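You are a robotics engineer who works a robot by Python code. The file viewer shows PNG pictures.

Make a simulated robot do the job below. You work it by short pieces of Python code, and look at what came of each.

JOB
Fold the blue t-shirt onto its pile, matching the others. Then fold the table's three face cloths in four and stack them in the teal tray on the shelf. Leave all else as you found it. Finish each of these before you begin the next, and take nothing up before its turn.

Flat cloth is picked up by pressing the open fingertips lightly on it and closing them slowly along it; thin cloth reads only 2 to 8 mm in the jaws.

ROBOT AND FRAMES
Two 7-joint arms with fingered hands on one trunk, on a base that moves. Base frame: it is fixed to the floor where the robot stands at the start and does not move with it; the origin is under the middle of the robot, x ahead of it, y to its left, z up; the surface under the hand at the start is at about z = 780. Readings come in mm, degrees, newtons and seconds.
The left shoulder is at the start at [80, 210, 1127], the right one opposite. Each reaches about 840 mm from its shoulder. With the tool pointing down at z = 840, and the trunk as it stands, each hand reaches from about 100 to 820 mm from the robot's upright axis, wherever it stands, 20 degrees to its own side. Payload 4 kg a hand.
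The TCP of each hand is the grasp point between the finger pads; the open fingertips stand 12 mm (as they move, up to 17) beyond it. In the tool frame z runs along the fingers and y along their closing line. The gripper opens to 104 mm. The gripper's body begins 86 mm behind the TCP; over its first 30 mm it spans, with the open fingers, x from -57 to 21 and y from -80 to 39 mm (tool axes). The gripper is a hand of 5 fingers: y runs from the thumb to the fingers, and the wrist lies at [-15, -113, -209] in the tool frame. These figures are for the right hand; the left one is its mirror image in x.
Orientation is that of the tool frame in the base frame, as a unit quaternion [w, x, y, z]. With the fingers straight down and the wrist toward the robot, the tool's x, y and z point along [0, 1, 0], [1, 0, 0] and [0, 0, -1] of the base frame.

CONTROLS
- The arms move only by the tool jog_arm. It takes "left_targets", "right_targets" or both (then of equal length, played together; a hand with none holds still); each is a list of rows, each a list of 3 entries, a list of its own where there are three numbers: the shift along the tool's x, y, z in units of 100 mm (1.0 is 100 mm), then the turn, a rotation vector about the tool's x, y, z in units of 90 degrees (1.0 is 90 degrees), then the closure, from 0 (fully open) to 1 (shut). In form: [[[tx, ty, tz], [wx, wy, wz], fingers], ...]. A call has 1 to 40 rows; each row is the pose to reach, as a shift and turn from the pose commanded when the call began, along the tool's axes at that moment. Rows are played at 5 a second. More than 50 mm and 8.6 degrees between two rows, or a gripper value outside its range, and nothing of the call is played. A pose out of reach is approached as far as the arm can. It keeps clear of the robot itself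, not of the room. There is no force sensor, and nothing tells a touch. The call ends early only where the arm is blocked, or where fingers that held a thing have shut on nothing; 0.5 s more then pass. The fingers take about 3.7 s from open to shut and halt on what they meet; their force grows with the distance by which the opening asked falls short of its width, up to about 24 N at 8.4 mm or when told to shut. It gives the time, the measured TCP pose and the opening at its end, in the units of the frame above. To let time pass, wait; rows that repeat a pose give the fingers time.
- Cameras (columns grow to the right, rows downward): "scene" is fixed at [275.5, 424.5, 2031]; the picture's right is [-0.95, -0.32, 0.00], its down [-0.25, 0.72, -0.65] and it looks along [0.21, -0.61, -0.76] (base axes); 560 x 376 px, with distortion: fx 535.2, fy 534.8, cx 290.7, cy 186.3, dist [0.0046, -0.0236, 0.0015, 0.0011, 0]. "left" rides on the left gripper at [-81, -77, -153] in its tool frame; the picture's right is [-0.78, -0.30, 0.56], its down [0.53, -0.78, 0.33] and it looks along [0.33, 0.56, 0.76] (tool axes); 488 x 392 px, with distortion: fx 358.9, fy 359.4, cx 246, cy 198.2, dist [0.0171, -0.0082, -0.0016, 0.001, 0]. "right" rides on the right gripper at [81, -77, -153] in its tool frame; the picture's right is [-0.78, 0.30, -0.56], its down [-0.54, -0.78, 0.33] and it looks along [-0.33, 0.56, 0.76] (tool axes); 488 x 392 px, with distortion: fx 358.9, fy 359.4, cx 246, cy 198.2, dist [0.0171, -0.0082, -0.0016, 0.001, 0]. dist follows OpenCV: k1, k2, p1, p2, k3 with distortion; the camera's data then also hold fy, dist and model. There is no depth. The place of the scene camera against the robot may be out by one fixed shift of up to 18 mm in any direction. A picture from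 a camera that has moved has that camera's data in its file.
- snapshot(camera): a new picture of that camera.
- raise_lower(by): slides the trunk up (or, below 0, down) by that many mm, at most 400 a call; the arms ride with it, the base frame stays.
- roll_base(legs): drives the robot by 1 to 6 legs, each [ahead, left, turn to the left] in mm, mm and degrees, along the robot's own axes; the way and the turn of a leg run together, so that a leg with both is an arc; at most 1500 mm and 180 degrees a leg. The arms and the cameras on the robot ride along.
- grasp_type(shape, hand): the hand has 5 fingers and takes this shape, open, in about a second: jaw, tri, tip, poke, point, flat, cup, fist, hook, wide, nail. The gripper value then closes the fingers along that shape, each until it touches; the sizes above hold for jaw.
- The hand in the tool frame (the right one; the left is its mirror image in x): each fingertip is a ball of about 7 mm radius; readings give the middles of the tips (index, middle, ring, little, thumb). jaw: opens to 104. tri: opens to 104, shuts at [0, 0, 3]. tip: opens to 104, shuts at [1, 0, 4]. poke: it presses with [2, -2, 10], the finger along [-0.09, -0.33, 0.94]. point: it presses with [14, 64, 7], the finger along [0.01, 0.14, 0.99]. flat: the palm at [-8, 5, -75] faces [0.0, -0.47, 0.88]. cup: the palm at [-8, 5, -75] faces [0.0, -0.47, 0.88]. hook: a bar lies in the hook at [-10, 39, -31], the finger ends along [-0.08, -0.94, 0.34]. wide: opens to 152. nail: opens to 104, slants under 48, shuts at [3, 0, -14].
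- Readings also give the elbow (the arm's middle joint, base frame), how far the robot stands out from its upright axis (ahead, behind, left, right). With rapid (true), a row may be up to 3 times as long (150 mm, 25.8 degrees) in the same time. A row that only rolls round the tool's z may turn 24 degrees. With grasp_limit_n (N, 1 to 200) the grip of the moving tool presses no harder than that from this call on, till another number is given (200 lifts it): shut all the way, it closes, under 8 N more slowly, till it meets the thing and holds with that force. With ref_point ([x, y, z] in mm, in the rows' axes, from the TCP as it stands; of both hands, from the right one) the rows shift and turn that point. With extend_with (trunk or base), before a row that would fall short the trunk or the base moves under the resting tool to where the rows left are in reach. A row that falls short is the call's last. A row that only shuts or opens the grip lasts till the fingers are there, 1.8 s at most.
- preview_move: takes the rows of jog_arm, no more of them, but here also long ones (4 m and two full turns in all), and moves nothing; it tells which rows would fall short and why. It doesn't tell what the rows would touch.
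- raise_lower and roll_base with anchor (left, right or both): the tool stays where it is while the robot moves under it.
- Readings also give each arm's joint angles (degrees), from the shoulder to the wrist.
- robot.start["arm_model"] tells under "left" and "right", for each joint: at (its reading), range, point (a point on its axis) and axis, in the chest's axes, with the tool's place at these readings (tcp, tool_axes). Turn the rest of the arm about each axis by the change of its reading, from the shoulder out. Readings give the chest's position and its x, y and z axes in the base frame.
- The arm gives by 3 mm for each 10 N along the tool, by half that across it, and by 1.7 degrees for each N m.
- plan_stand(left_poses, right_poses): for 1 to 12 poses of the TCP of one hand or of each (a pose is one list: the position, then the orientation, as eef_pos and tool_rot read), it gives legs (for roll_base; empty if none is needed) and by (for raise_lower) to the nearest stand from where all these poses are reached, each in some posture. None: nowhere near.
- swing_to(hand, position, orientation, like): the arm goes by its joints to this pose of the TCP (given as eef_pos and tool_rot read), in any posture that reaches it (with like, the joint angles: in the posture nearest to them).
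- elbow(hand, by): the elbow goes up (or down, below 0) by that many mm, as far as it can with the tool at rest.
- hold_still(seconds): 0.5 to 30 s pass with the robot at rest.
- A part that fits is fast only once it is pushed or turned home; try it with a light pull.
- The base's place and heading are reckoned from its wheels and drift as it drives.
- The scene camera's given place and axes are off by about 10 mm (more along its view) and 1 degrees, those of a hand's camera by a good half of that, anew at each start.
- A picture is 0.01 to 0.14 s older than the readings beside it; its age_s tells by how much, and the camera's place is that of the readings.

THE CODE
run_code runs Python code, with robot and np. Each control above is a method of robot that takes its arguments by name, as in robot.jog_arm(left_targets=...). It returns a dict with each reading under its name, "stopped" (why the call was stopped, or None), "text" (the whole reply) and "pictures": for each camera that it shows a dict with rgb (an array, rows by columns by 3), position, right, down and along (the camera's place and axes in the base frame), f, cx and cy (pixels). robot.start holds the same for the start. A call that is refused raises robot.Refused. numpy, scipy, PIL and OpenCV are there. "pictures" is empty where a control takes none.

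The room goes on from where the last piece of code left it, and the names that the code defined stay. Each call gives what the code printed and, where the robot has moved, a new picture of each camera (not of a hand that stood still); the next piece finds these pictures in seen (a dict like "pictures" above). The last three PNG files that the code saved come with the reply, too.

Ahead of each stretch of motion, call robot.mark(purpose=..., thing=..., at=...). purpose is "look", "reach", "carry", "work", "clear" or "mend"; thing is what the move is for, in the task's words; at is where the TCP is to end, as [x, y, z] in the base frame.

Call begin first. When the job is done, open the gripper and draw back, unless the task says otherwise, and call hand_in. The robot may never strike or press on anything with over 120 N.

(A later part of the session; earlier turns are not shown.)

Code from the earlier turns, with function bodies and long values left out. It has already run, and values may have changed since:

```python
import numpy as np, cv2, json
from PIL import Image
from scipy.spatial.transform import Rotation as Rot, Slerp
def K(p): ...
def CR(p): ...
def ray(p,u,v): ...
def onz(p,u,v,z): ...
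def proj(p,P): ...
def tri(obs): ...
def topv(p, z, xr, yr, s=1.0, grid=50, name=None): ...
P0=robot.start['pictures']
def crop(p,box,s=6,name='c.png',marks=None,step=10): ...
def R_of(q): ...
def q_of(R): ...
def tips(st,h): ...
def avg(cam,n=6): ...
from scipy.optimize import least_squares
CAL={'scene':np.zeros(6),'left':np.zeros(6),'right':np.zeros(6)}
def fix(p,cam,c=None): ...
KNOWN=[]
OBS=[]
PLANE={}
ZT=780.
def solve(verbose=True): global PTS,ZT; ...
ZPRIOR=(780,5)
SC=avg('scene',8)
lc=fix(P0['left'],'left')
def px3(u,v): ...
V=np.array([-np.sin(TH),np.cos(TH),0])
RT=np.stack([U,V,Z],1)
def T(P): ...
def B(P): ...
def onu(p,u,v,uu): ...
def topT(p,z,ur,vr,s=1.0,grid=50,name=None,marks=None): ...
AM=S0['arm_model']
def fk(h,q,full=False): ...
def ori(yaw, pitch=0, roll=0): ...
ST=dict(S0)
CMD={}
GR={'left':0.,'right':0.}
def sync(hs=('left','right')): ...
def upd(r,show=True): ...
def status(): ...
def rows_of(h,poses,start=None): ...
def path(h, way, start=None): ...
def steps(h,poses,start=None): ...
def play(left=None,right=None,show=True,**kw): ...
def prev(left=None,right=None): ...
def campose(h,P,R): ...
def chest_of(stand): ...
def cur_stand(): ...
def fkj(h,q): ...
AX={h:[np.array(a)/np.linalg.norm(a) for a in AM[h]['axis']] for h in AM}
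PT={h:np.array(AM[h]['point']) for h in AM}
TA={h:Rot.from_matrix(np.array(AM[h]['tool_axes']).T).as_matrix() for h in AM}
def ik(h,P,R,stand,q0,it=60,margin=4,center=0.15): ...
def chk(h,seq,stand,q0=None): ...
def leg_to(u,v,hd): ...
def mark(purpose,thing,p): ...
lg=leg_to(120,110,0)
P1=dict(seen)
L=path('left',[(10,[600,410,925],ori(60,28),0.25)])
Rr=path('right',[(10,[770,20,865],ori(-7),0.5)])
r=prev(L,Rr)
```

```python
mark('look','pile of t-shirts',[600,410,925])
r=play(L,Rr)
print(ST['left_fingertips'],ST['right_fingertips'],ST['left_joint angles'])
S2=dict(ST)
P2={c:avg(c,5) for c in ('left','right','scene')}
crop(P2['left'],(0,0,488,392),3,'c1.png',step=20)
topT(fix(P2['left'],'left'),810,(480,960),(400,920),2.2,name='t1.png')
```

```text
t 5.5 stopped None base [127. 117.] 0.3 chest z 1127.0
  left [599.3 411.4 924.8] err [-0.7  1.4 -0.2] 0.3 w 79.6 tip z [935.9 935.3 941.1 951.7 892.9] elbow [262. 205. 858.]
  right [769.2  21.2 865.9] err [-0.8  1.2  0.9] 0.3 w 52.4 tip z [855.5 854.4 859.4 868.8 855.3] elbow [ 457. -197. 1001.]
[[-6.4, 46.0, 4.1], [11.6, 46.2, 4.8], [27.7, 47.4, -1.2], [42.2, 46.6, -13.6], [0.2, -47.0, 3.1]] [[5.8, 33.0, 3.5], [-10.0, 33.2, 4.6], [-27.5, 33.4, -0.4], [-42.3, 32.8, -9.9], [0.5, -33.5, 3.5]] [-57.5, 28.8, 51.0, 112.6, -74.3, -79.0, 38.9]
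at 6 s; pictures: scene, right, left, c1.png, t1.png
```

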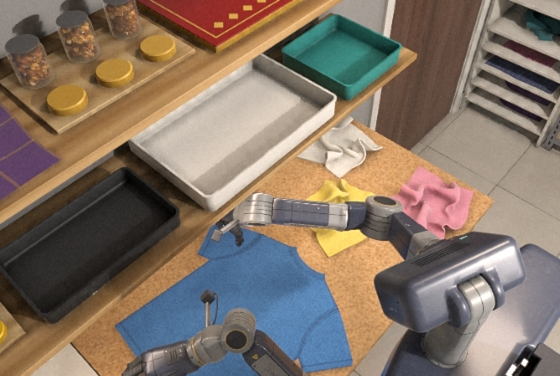

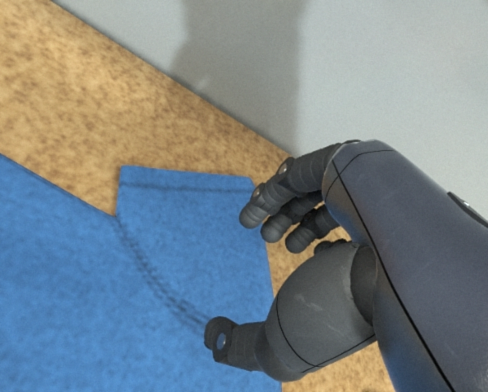

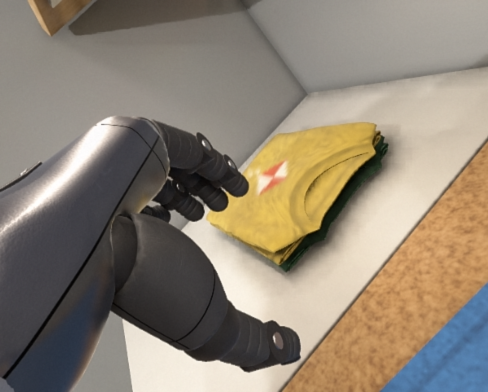

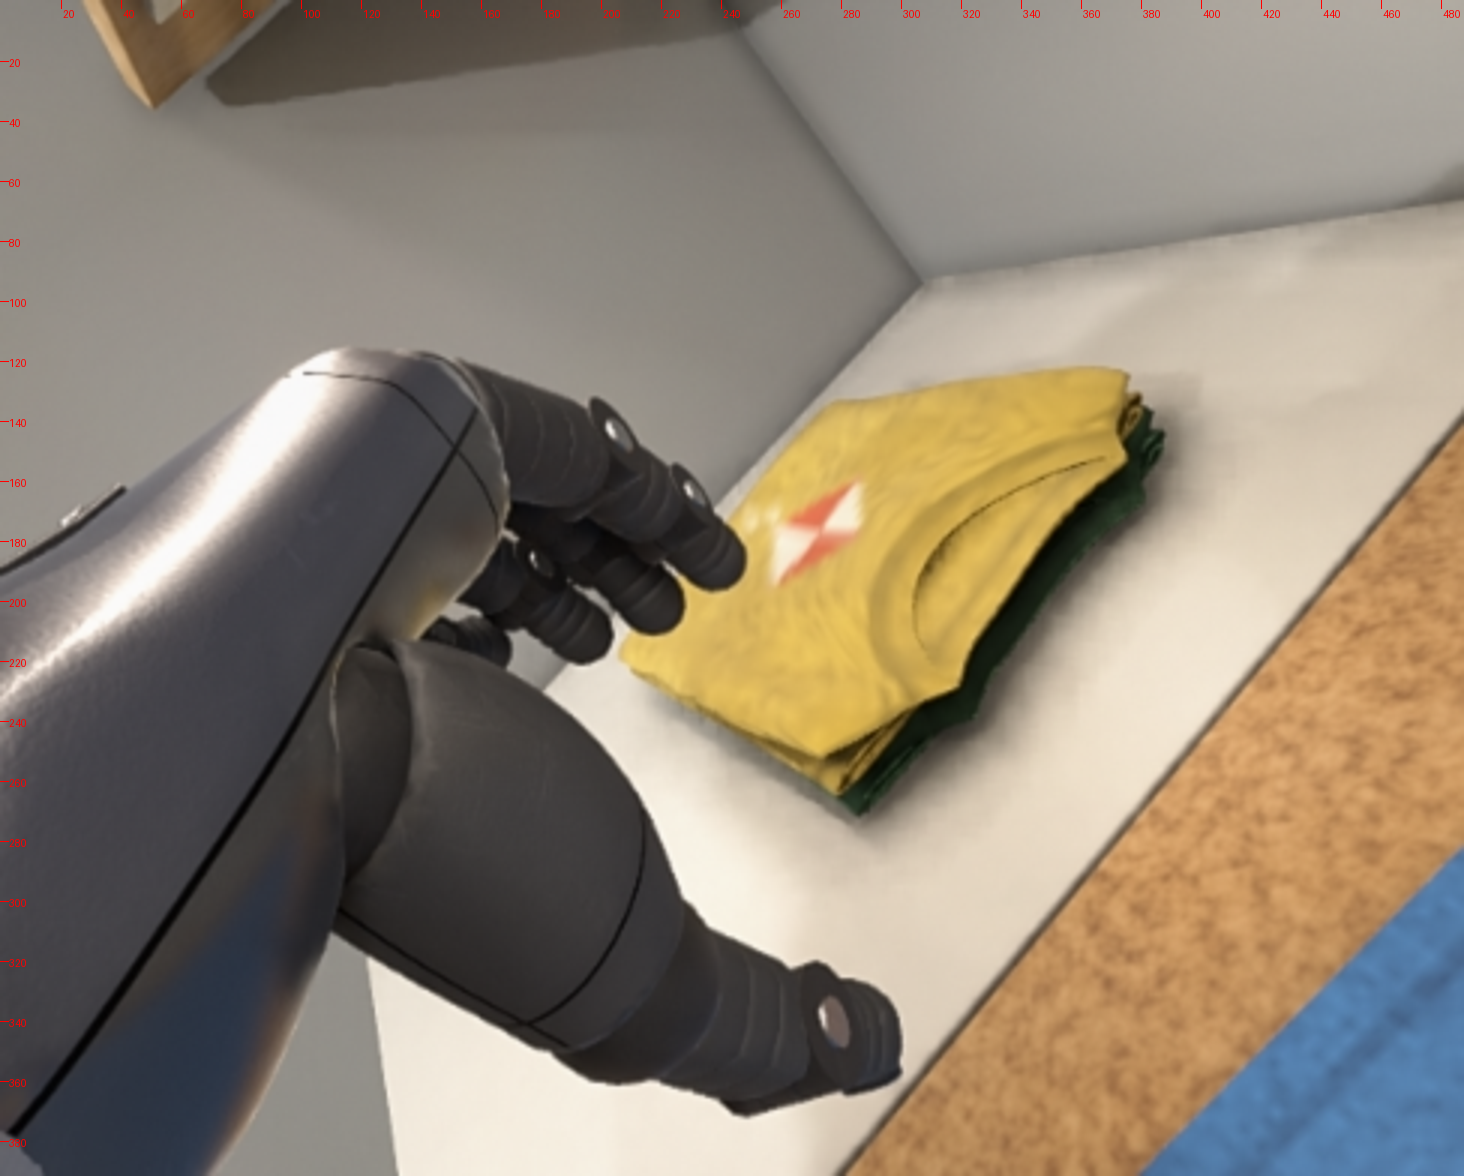

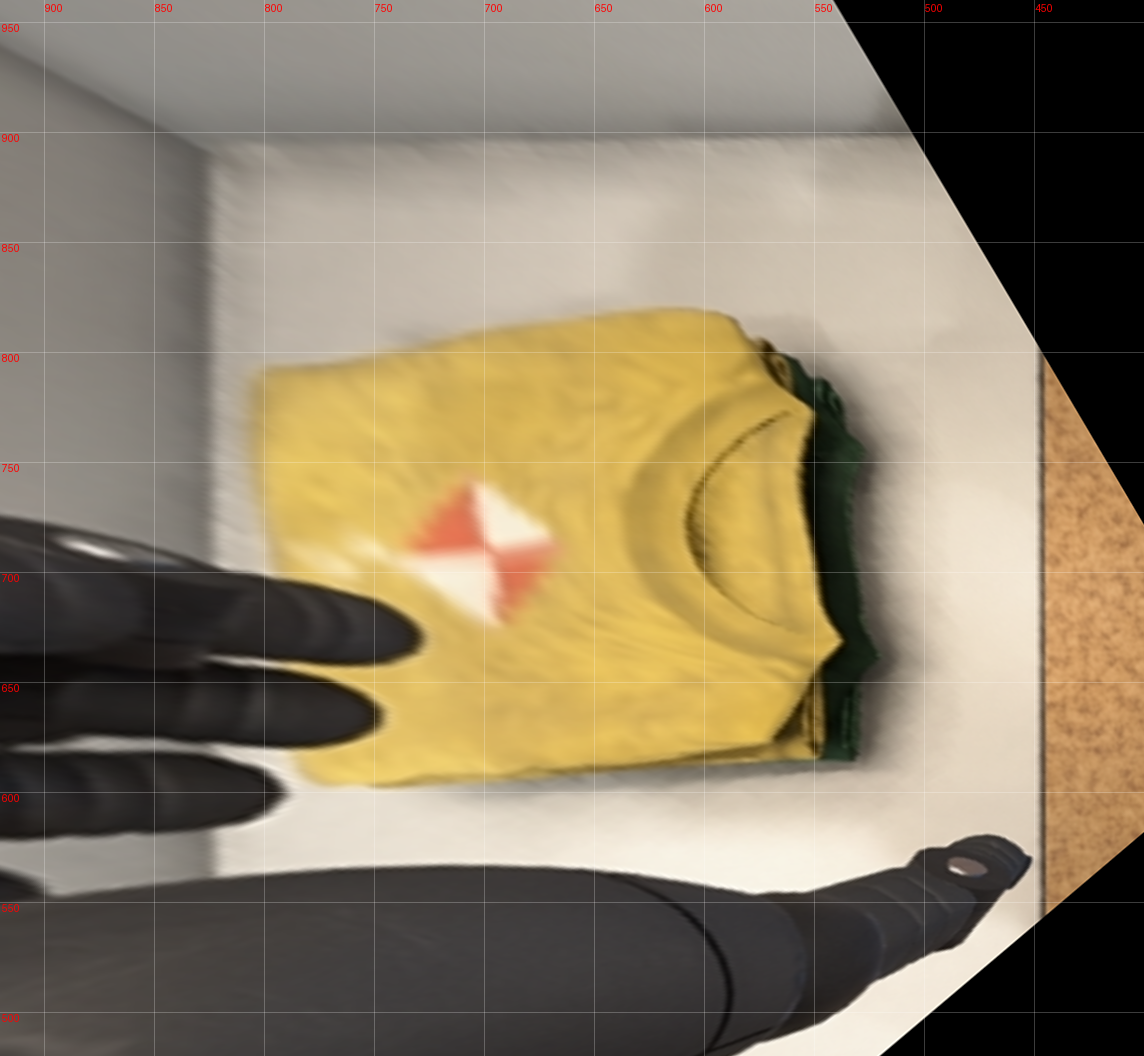

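```python
crop(P2['right'],(90,140,340,392),5,'c1.png',proj(fix(P2['right'],'right'),tips(S2,'right')))
crop(P1['right'],(110,0,290,320),4,'c2.png')
crop(P1['left'],(380,0,488,70),8,'c3.png')
l2=fix(P2['left'],'left')
d=ray(l2,51,35); o=l2['position']; print('frame corner',T(o+d*(885-o@V)/(d@V)).round())
for a,b in [((575,322),(958,686)),((575,146),(1127,458)),((360,298),(859,484)),((250,207),(925,282))]:
    X,res=tri([(lc,*px3(*a)),(l2,*px3(*b))]); print(T(X).round(),res)
```

```text
frame corner [ 646.  885. 1143.]
[669. 539. 806.] [1.8 1.8]
[774. 551. 807.] [2.6 2.6]
[735. 685. 816.] [0.9 0.9]
[938. 913. 775.] [1.9 1.9]
at 6 s; pictures: c1.png, c2.png, c3.png
```

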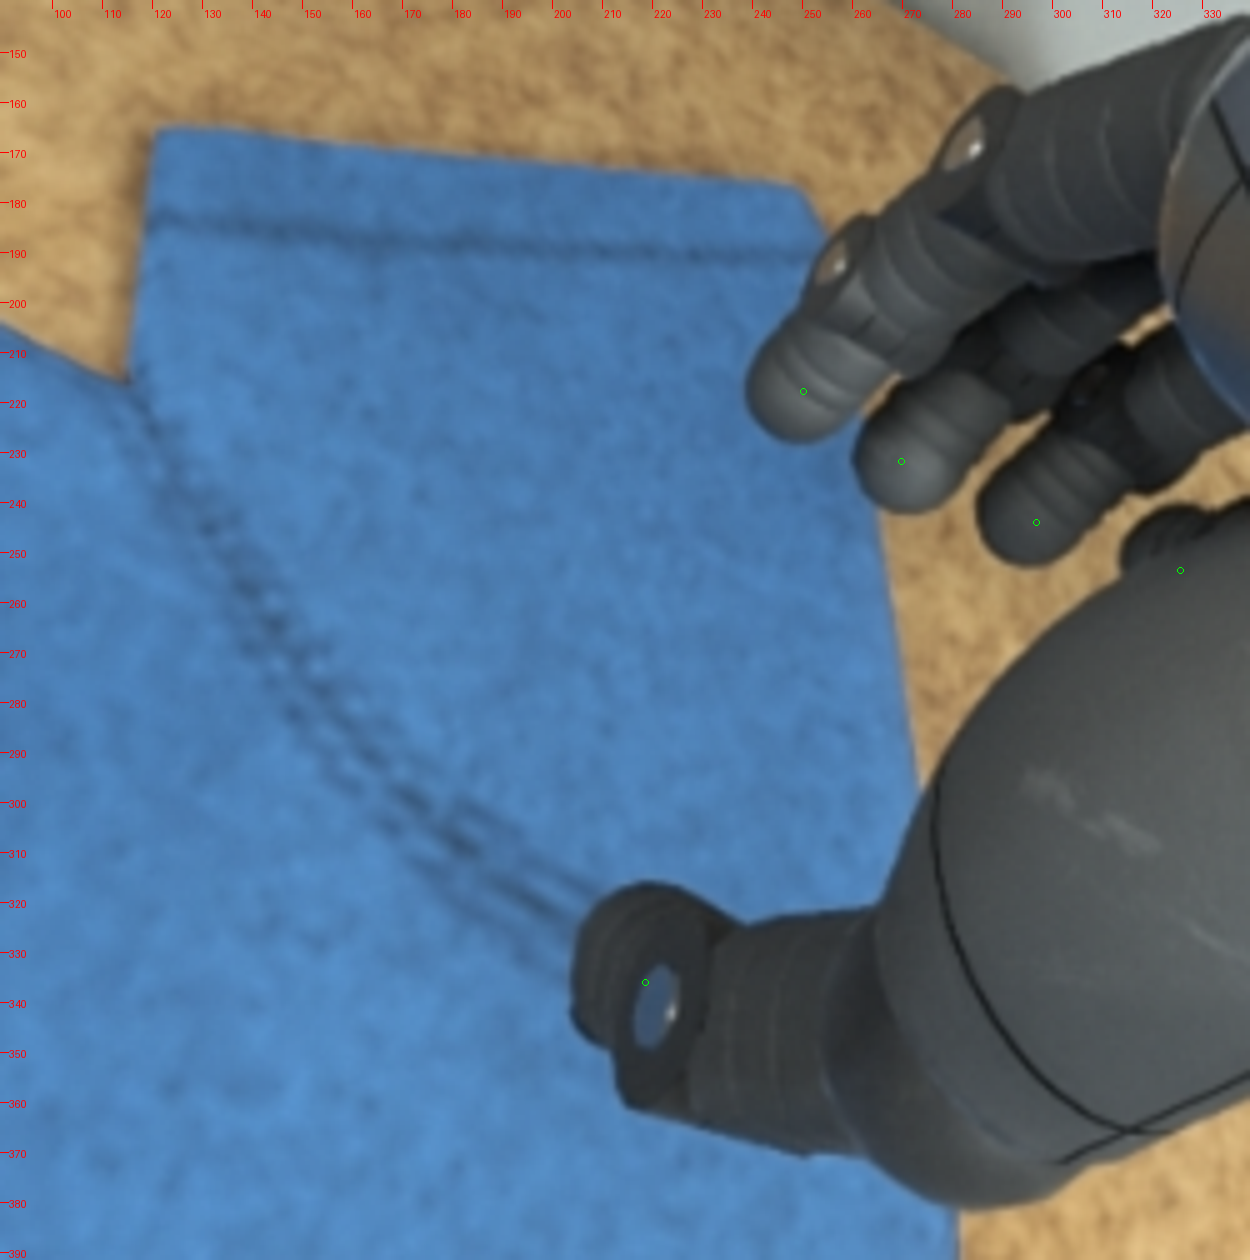

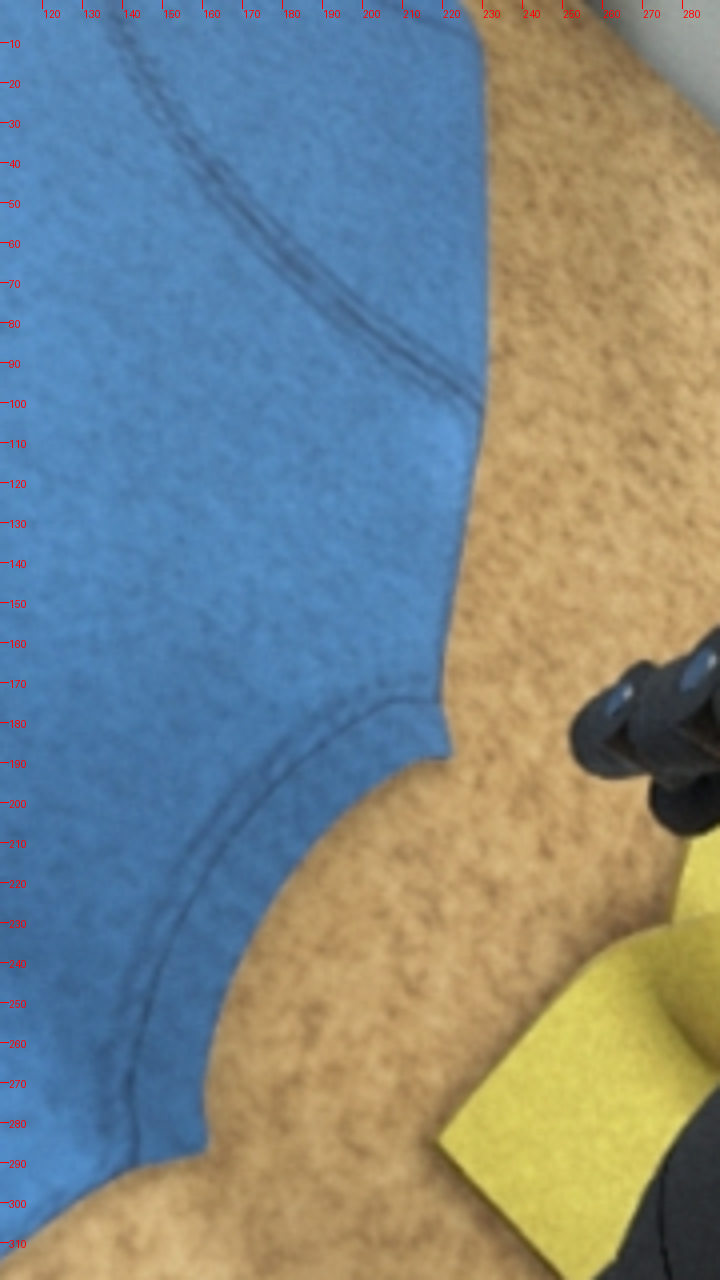

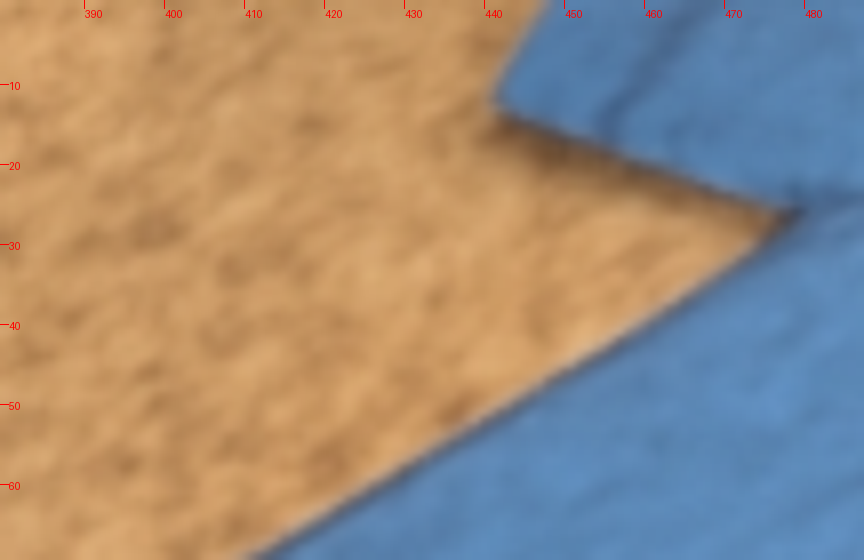

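```python
# refit with a small offset for each stand of the base (wheel drift)
OFF={0:np.zeros(3),1:np.zeros(3)}; CURS=1
def shift(p,o):
    Rz=Rot.from_euler('z',o[2],degrees=True).as_matrix(); q=dict(p); c=np.array([160.,60,0])
    q['position']=Rz@(np.array(p['position'])-c)+c+[o[0],o[1],0]
    for k in ('right','down','along'): q[k]=Rz@np.array(p[k])
    return q
def shiftP(P,o):
    Rz=Rot.from_euler('z',o[2],degrees=True).as_matrix(); c=np.array([160.,60,0]); return Rz@(P-c)+c+[o[0],o[1],0]
for p in P0.values(): p['stand']=0
for PP in (P1,P2):
    for p in PP.values(): p['stand']=1
def solve(verbose=True):
    # world = the frame of the present stand CURS
    global ZT,PTS
    names=sorted({o[0] for o in OBS}); sts=[s for s in OFF if s!=CURS]; OFF[CURS]=np.zeros(3)
    X0=[]
    for n in names:
        os_=[o for o in OBS if o[0]==n]
        X0.append(onz(fix(os_[-1][2],os_[-1][1]),*os_[-1][3],ZT) if n in PLANE else tri([(fix(o[2],o[1]),*o[3]) for o in os_])[0])
    k=19+3*len(sts)
    def f(x):
        c={'scene':x[:6],'left':x[6:12],'right':x[12:18]}; zt=x[18]; X=x[k:].reshape(-1,3); r=[]
        off={s:x[19+3*i:22+3*i] for i,s in enumerate(sts)}; off[CURS]=np.zeros(3)
        r+=list(c['scene']/[12,12,15,.7,.7,.7]); r+=list(c['left']/[3,3,5,.5,.5,.5]); r+=list(c['right']/[3,3,5,.5,.5,.5]); r.append((zt-ZPRIOR[0])/ZPRIOR[1])
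        for s in sts: r+=list(off[s]/[5,5,.5])
        for cam,p,P,uv,s in KNOWN:
            r+=list((proj(fix(p,cam,c[cam]),shiftP(P,off[p['stand']]) if cam=='scene' else P)[0]-uv)/s)
        for n,cam,p,uv,s in OBS:
            q=fix(p,cam,c[cam]); q=q if cam=='scene' else shift(q,off[p['stand']])
            r+=list((proj(q,X[names.index(n)])[0]-uv)/s)
        for i,n in enumerate(names):
            if n in PLANE: r.append((X[i,2]-zt-PLANE[n])/1.0)
        return np.array(r)
    s=least_squares(f,np.concatenate([CAL['scene'],CAL['left'],CAL['right'],[ZT]]+[OFF[s] for s in sts]+[np.ravel(X0)]))
    x=s.x; CAL['scene'],CAL['left'],CAL['right']=x[:6],x[6:12],x[12:18]; ZT=x[18]
    for i,s_ in enumerate(sts): OFF[s_]=x[19+3*i:22+3*i]
    PTS={n:x[k+3*i:k+3+3*i] for i,n in enumerate(names)}
    cov=np.linalg.inv(s.jac.T@s.jac)
    if verbose:
        print({k:v.round(2) for k,v in CAL.items()},{k:v.round(2) for k,v in OFF.items()},'ZT',round(ZT,1),'+-',np.sqrt(cov[18,18]).round(1),'rms',np.sqrt(np.mean(s.fun**2)).round(2),'max',np.abs(s.fun).max().round(1))
        for n in names: print(n,T(PTS[n]).round(1))
for P,uv in zip(tips(S2,'right'),[(249.6,217),(271.3,231.3),(295.7,242)]): KNOWN.append(('right',P2['right'],P,uv,1.2))
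for P,uv in zip(tips(S2,'left'),[px3(716,561),px3(654,604),px3(582,634)]): KNOWN.append(('left',P2['left'],P,uv,1.2))
OBS+=[('ncol','right',P1['right'],(161.7,288),1),('fcol','right',P1['right'],(222.3,189),1),('fsh','right',P1['right'],(230.5,102),1),('fsh','scene',P0['scene'],px3(788,703),.7),
      ('fsl','left',P1['left'],(440.5,13),1),('fpit','left',P1['left'],(479.5,25.7),1),('fsl','right',P2['right'],(120.3,164.3),1),('fpit','right',P2['right'],(115.2,216.6),1),
      ('fsl_hi','right',P2['right'],(250,176.5),1),('fsl_hi','right',P0['right'],px3(1060,275),1.5),
      ('ycol1','left',P0['left'],px3(575,322),1),('ycol1','left',P2['left'],px3(958,686),1),('ycol2','left',P0['left'],px3(575,146),1),('ycol2','left',P2['left'],px3(1127,458),1),
      ('yc','scene',P0['scene'],px3(864,641),.7)]
OBS.pop()
PLANE.update(fsh=3,fsl_hi=4,fsl=4)
solve()
sc=fix(SC,'scene'); lc=shift(fix(P0['left'],'left'),OFF[0]); l2=fix(P2['left'],'left')
SH={'fhem':onz(sc,114.7,325.5,ZT+3),'nhem':onz(lc,287.3,247.8,ZT+3),'npit':onz(sc,297.7,357,ZT+3),'nsl_lo':onz(sc,303.5,372,ZT+3),'nsl_hi':onz(sc,352.3,364.5,ZT+3)}
SH.update({k:PTS[k] for k in PTS if k[0]!='y'}); SH={k:T(v)[:2] for k,v in SH.items()}
O=(SH['fcol']+SH['ncol'])/2; H=(SH['fhem']+SH['nhem'])/2; el=(H-O)/np.linalg.norm(H-O); ea=np.array([el[1],-el[0]])
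print('O',O,'len',np.linalg.norm(H-O),'angle',np.degrees(np.arctan2(ea[1],ea[0])))
for k,v in SH.items(): print(k,v.round(0),'a,l',((v-O)@ea).round(0),((v-O)@el).round(0))
```

```text
{'scene': array([ -8.89,   2.83, -12.07,   0.19,   1.04,   0.19]), 'left': array([-1.23,  3.11, -5.97,  0.34,  0.64, -0.24]), 'right': array([ 1.73, -3.07, -5.11, -0.07,  0.12,  0.06])} {0: array([0.7 , 0.68, 0.27]), 1: array([0., 0., 0.])} ZT 781.1 +- 2.8 rms 0.55 max 1.5
fcol [ 650.4 -107.3  784.1]
fpit [801.4  82.2 784. ]
fsh [752.1 -75.  784.3]
fsl [838.5  93.8 785.5]
fsl_hi [888.6 -10.9 785. ]
ncol [537.4 -94.7 784. ]
nsh [448.2 -38.9 784.1]
ycol1 [671.  545.  803.8]
ycol2 [779.9 559.2 802.6]
O [ 593.92681717 -101.02657342] len 499.7288455282179 angle -6.720443390880112
fhem [835. 374.] a,l 183.0 500.0
nhem [470. 417.] a,l -183.0 500.0
npit [437. 127.] a,l -183.0 208.0
nsl_lo [402. 145.] a,l -219.0 222.0
nsl_hi [327.  54.] a,l -283.0 122.0
fcol [ 650. -107.] a,l 57.0 0.0
fpit [801.  82.] a,l 185.0 206.0
fsh [752. -75.] a,l 154.0 44.0
fsl [839.  94.] a,l 220.0 222.0
fsl_hi [889. -11.] a,l 282.0 124.0
ncol [537. -95.] a,l -57.0 -0.0
nsh [448. -39.] a,l -152.0 45.0
at 6 s; pictures: none, as the robot has not moved
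```

```python
YS=np.degrees(np.arctan2(ea[1],ea[0]))
def S(a,l,z): p=O+ea*a+el*l; return [p[0],p[1],z]
def cl(w): return float(np.clip(1-w/104.5,0,1))
L=path('left',[(10,S(152,476,826),ori(YS),cl(33)),(4,S(157,476,794),ori(YS),cl(33))])
Rr=path('right',[(10,S(220,158,826),ori(YS+8),cl(40)),(4,S(225,158,794),ori(YS+8),cl(40))])
print(steps('left',L),steps('right',Rr)); r=prev(L,Rr)
if 'every row' in r['text']:
    mark('reach','blue t-shirt, far hem corner and sleeve',S(157,476,794))
    r=play(L,Rr); print(ST['left_fingertips'],ST['right_fingertips'])
def both(name='b.png',s=2,pics=None):
    pics=pics or {c:robot.snapshot(camera=c)['pictures'][c] for c in ('left','right')}
    I=Image.fromarray(np.hstack([pics['left']['rgb'],pics['right']['rgb']])); I.resize((I.width*s,I.height*s),Image.BICUBIC).save(name); return pics
P3=both()
```

```text
(np.float64(33.1), np.float64(7.2)) (np.float64(10.8), np.float64(0.8))
every row is in reach
left fingertips at the last pose, as now bent (base frame): [[916.0, -9.0, 790.0], [925.0, 6.0, 790.0], [933.0, 20.0, 794.0], [941.0, 33.0, 808.0], [838.0, 42.0, 791.0]]
right fingertips at the last pose, as now bent (base frame): [[816.0, -298.0, 791.0], [810.0, -314.0, 791.0], [805.0, -329.0, 795.0], [799.0, -343.0, 805.0], [752.0, -279.0, 792.0]]
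t 9.5 stopped None base [127. 117.] 0.3 chest z 1127.7
  left [805.  354.  794.1] err [-0.5  0.7  0.1] 0.4 w 31.9 tip z [783.1 782.8 787.5 798.9 784. ] elbow [428. 250. 945.]
  right [835.1  30.9 794.5] err [-0.7  1.4  0.5] 0.2 w 40.6 tip z [783.5 783.8 787.5 799.7 783.5] elbow [ 469. -154.  998.]
[[-6.5, 22.7, 4.1], [11.1, 23.1, 4.3], [26.6, 23.8, -0.5], [41.4, 25.6, -12.0], [-0.1, -25.2, 3.1]] [[6.2, 27.1, 4.0], [-11.1, 26.5, 3.7], [-26.8, 27.2, -0.1], [-43.0, 30.0, -12.3], [-0.3, -26.7, 4.0]]
at 9 s; pictures: scene, right, left, b.png
```

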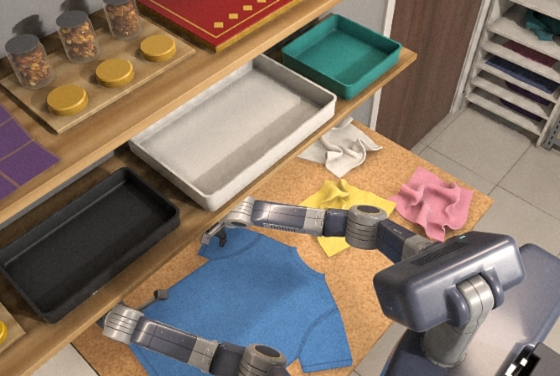

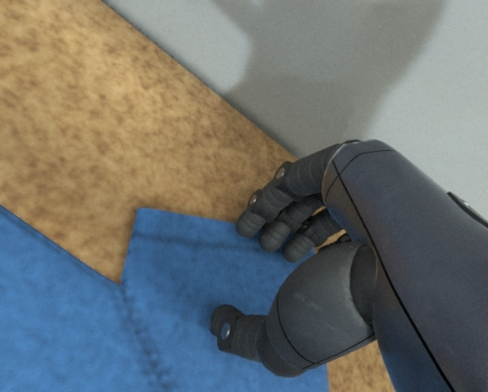

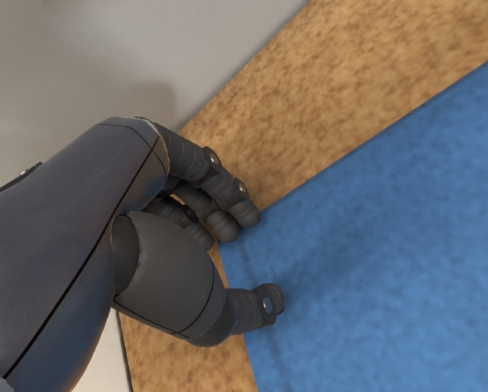

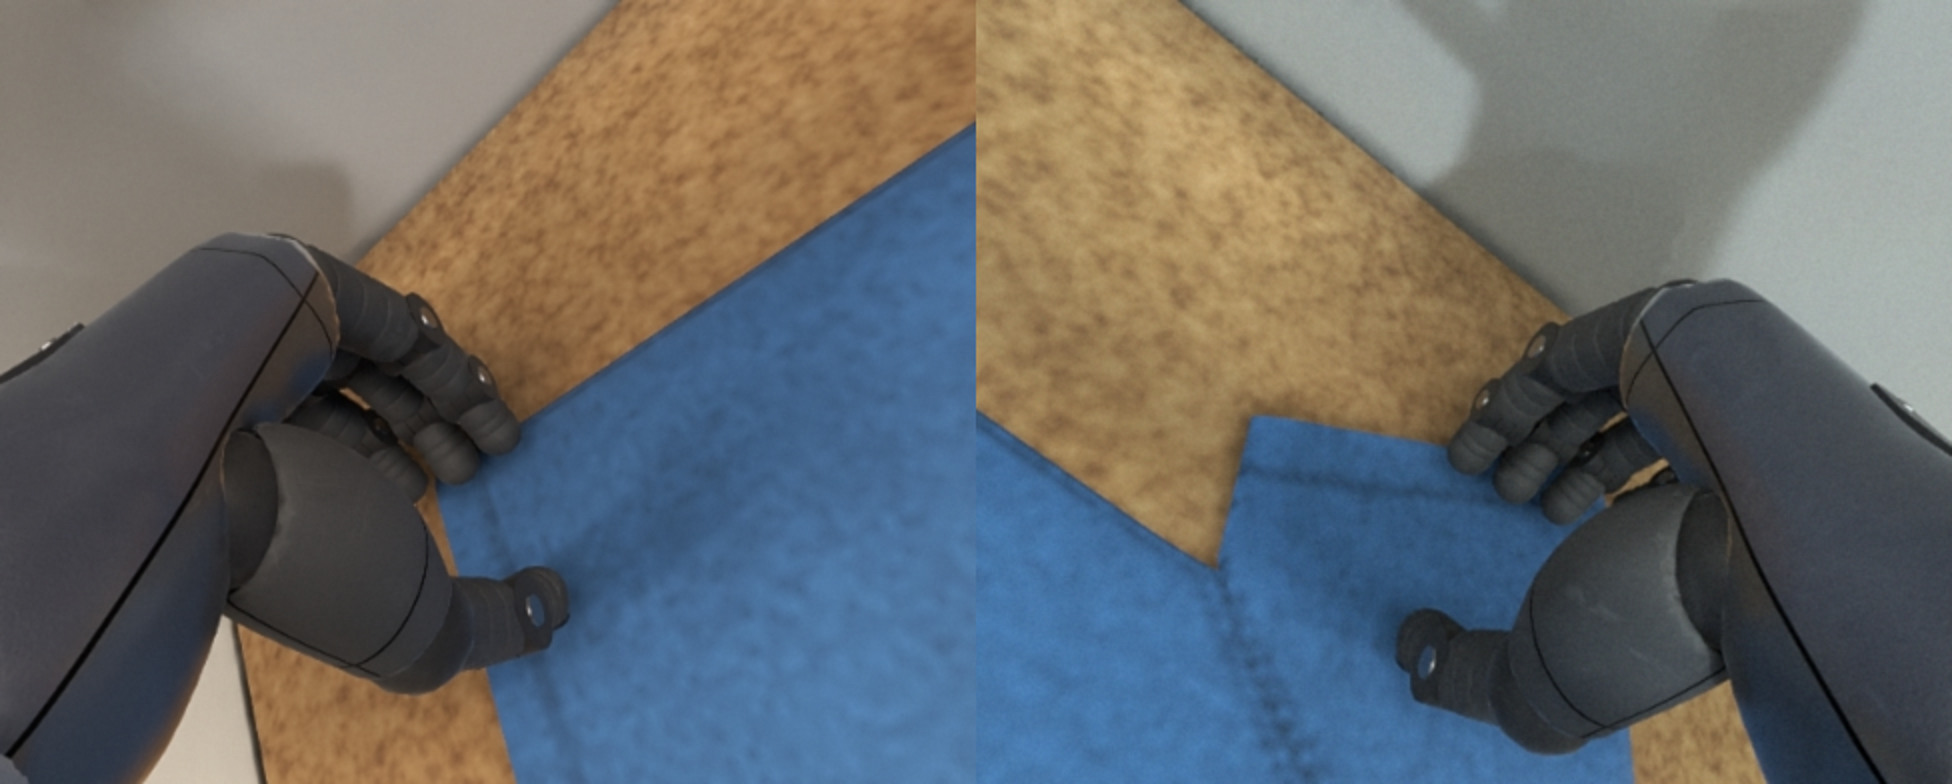

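```python
def rect(p,z,ur,vr,s=1.):
    us=np.arange(ur[1],ur[0],-1/s); vs=np.arange(vr[1],vr[0],-1/s); X,Y=np.meshgrid(us,vs,indexing='ij')
    uv=proj(p,B(np.stack([X.ravel(),Y.ravel(),np.full(X.size,z)],1))).astype(np.float32)
    return cv2.remap(p['rgb'],uv[:,0].reshape(X.shape),uv[:,1].reshape(X.shape),cv2.INTER_CUBIC)
def sweep(pa,pb,ur,vr,zs):
    out=[]
    for z in zs:
        a=rect(pa,z,ur,vr).astype(np.float32).mean(2); b=rect(pb,z,ur,vr).astype(np.float32).mean(2)
        a=cv2.GaussianBlur(a,(0,0),1)-cv2.GaussianBlur(a,(0,0),6); b=cv2.GaussianBlur(b,(0,0),1)-cv2.GaussianBlur(b,(0,0),6)
        m=cv2.matchTemplate(a,b[5:-5,5:-5],cv2.TM_CCOEFF_NORMED); i=np.unravel_index(m.argmax(),m.shape)
        out.append((z,round(float(m[5,5]),2),round(float(m.max()),2),i[0]-5,i[1]-5))
    return [tuple(float(x) for x in o) for o in out]
print(sweep(fix(P2['right'],'right'),fix(P3['right'],'right'),(865,925),(50,150),range(772,790,2)))
print(sweep(fix(P1['left'],'left'),fix(P3['left'],'left'),(840,920),(260,350),range(772,790,2)))
```

```text
[(772.0, 0.96, 0.96, 0.0, 0.0), (774.0, 0.96, 0.96, 0.0, 0.0), (776.0, 0.96, 0.96, 0.0, 0.0), (778.0, 0.96, 0.96, 0.0, 0.0), (780.0, 0.96, 0.96, 0.0, 0.0), (782.0, 0.95, 0.95, 0.0, 0.0), (784.0, 0.94, 0.94, 0.0, 0.0), (786.0, 0.92, 0.92, 0.0, 0.0), (788.0, 0.91, 0.91, 0.0, 0.0)]
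[(772.0, 0.61, 0.77, 0.0, -2.0), (774.0, 0.7, 0.8, 0.0, -1.0), (776.0, 0.76, 0.82, 0.0, -1.0), (778.0, 0.79, 0.82, 1.0, -1.0), (780.0, 0.8, 0.83, 1.0, 0.0), (782.0, 0.8, 0.84, 1.0, 0.0), (784.0, 0.78, 0.82, 1.0, 0.0), (786.0, 0.72, 0.83, 1.0, 1.0), (788.0, 0.62, 0.79, 1.0, 1.0)]
at 9 s; pictures: none, as the robot has not moved
```

```python
L=path('left',[(2,S(156,476,789.5),ori(YS),GR['left'])])
Rr=path('right',[(2,S(225,158,789.2),ori(YS+8),GR['right'])])
r=play(L,Rr); print(ST['left_fingertips'],ST['right_fingertips'])
```

```text
t 10.3 stopped None base [127. 117.] 0.3 chest z 1127.8
  left [804.3 353.9 792.9] err [-0.3  0.5  3.4] 0.3 w 34.6 tip z [781.9 781.6 786.4 797.8 783.5] elbow [427. 249. 944.]
  right [835.3  30.7 792.9] err [-0.5  1.1  3.7] 0.4 w 40.8 tip z [782.  782.2 786.  798.1 782.4] elbow [ 468. -153.  997.]
[[-6.5, 22.7, 4.1], [11.1, 23.1, 4.3], [26.6, 23.8, -0.5], [41.4, 25.6, -12.0], [-0.3, -24.5, 2.3]] [[6.2, 27.1, 4.0], [-11.1, 26.5, 3.7], [-26.8, 27.2, -0.1], [-43.0, 30.0, -12.3], [0.0, -27.6, 3.4]]
at 10 s; pictures: scene
```

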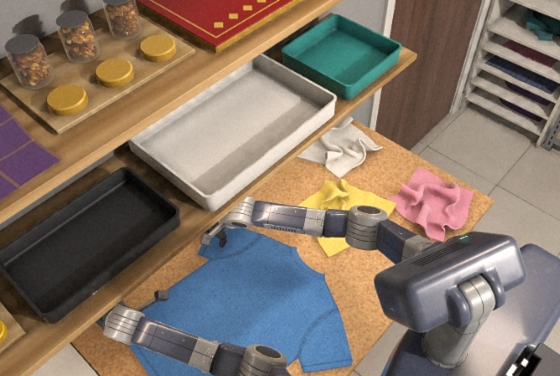

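```python
def pinch(h,z,n=8,keep='thumb',hold=2,wend=4):
    P,R=CMD[h]; g0=GR[h]; w=104.5*(1-g0); y=R[:,1].copy(); y[2]=0; y/=np.linalg.norm(y)
    k={'thumb':-1,'fingers':1,'mid':0}.get(keep,keep)
    m=int(min(n,max(1,w//4.5))); out=[]
    for i in range(1,m+1):
        wi=w*(1-i/m); p=P+k*y*(w-max(wi,wend))/2; p[2]=z; out.append((p,R,g0+(1-g0)*i/m))
    return out+[out[-1]]*hold
r=play(pinch('left',790.8),pinch('right',790.6)); print(ST['left_fingertips'],ST['right_fingertips'])
P4=both()
```

```text
t 13.3 stopped None base [127. 118.] 0.3 chest z 1128.1
  left [789.5 355.6 792.9] err [-0.6  0.5  2.1] 0.4 w 3.1 tip z [781.9 782.  786.3 796.9 786.2] elbow [418. 246. 935.]
  right [816.7  31.  793.5] err [-1.2  1.8  2.9] 0.4 w 0.0 tip z [781.1 783.2 785.9 798.7 787.5] elbow [ 461. -168.  991.]
[[-7.1, 10.2, 4.1], [10.2, 6.8, 3.9], [27.0, 2.7, -0.5], [43.1, 5.0, -11.2], [-0.1, 0.3, -0.3]] [[5.7, 9.3, 5.5], [-11.0, 4.4, 3.2], [-27.0, 2.3, 0.4], [-43.0, 3.7, -12.5], [0.0, 2.1, -1.0]]
at 13 s; pictures: scene, right, left, b.png
```

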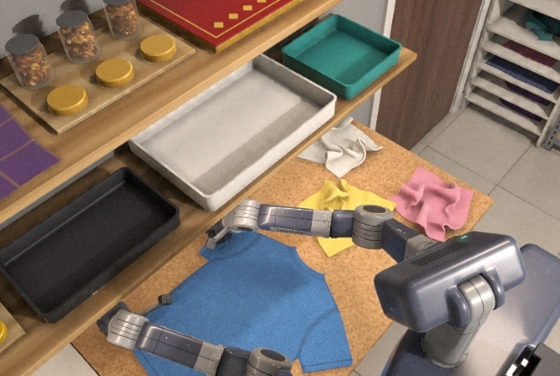

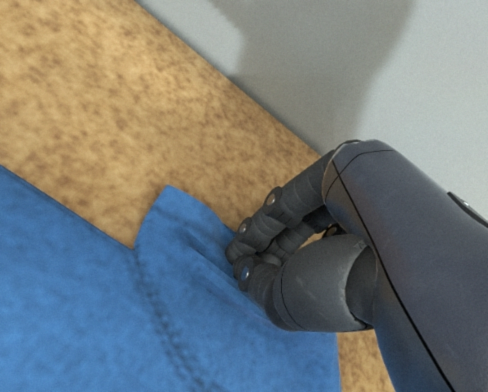

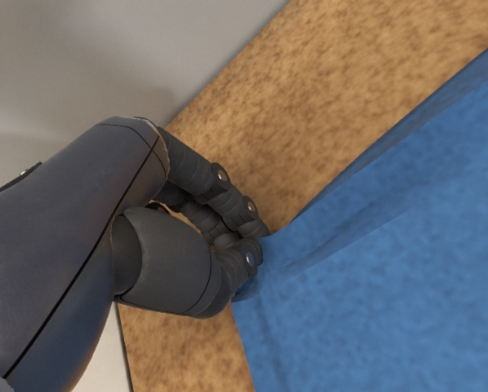

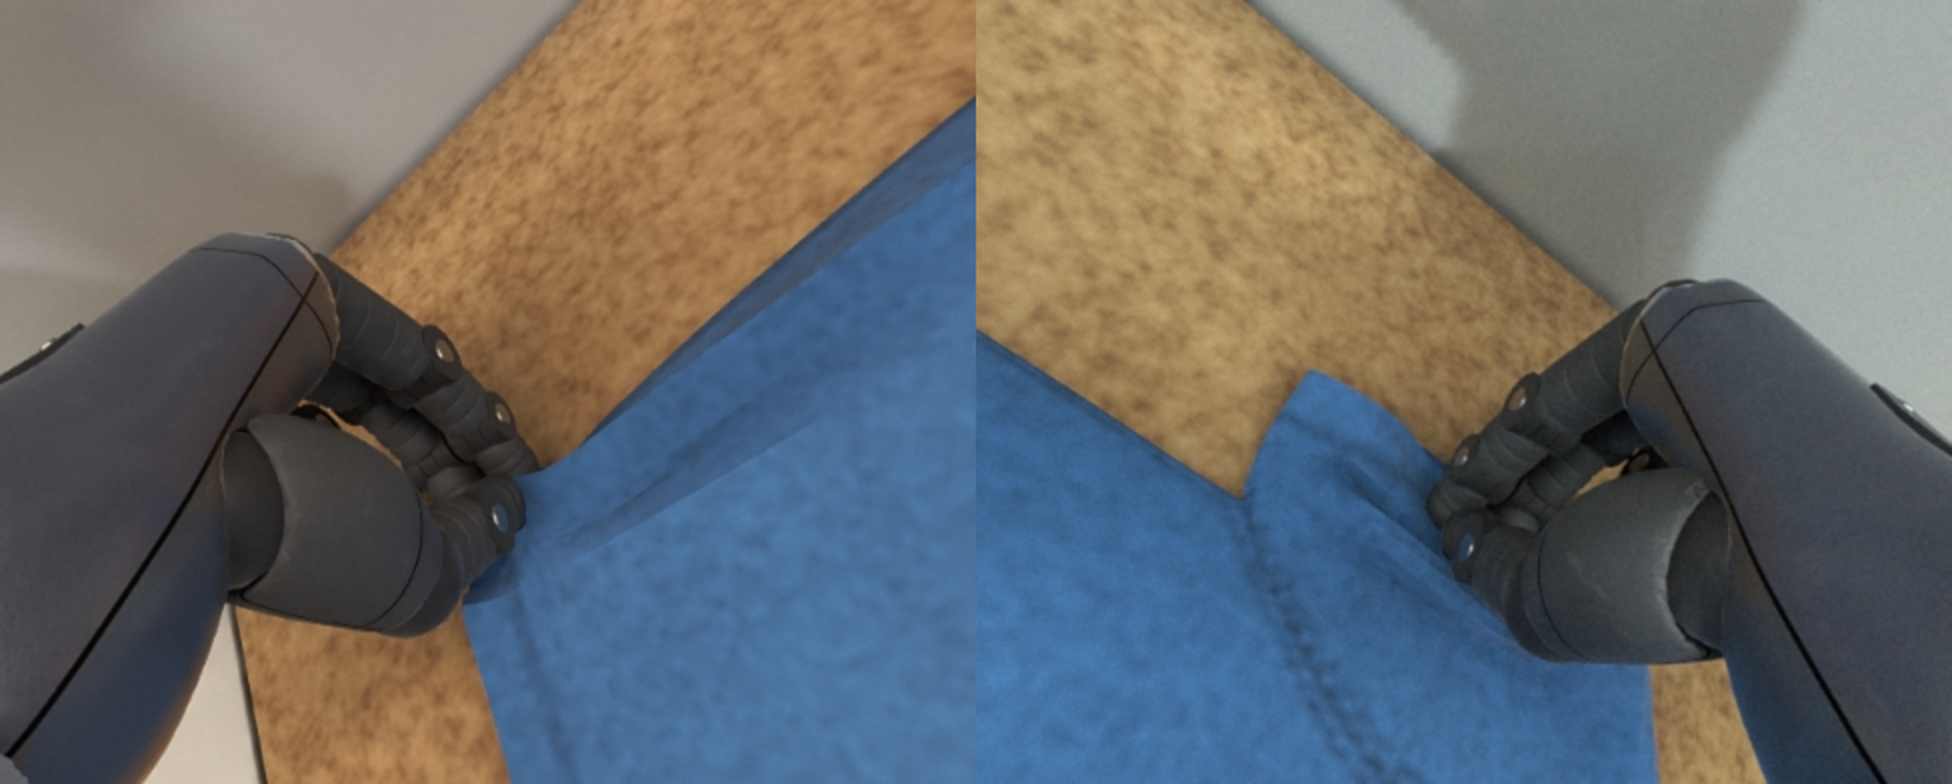

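```python
A={c:avg(c,6) for c in ('left','right','scene')}
def gam(p,g=0.6):
    q=dict(p); q['rgb']=(255*(p['rgb']/255.)**g).astype(np.uint8); return q
crop(gam(A['right']),(120,170,350,360),6,'c1.png')
crop(gam(A['left']),(170,170,400,360),6,'c2.png')
crop(gam(A['scene'],.8),(80,190,300,376),6,'c3.png')
```

```text
at 14 s; pictures: c1.png, c2.png, c3.png
```

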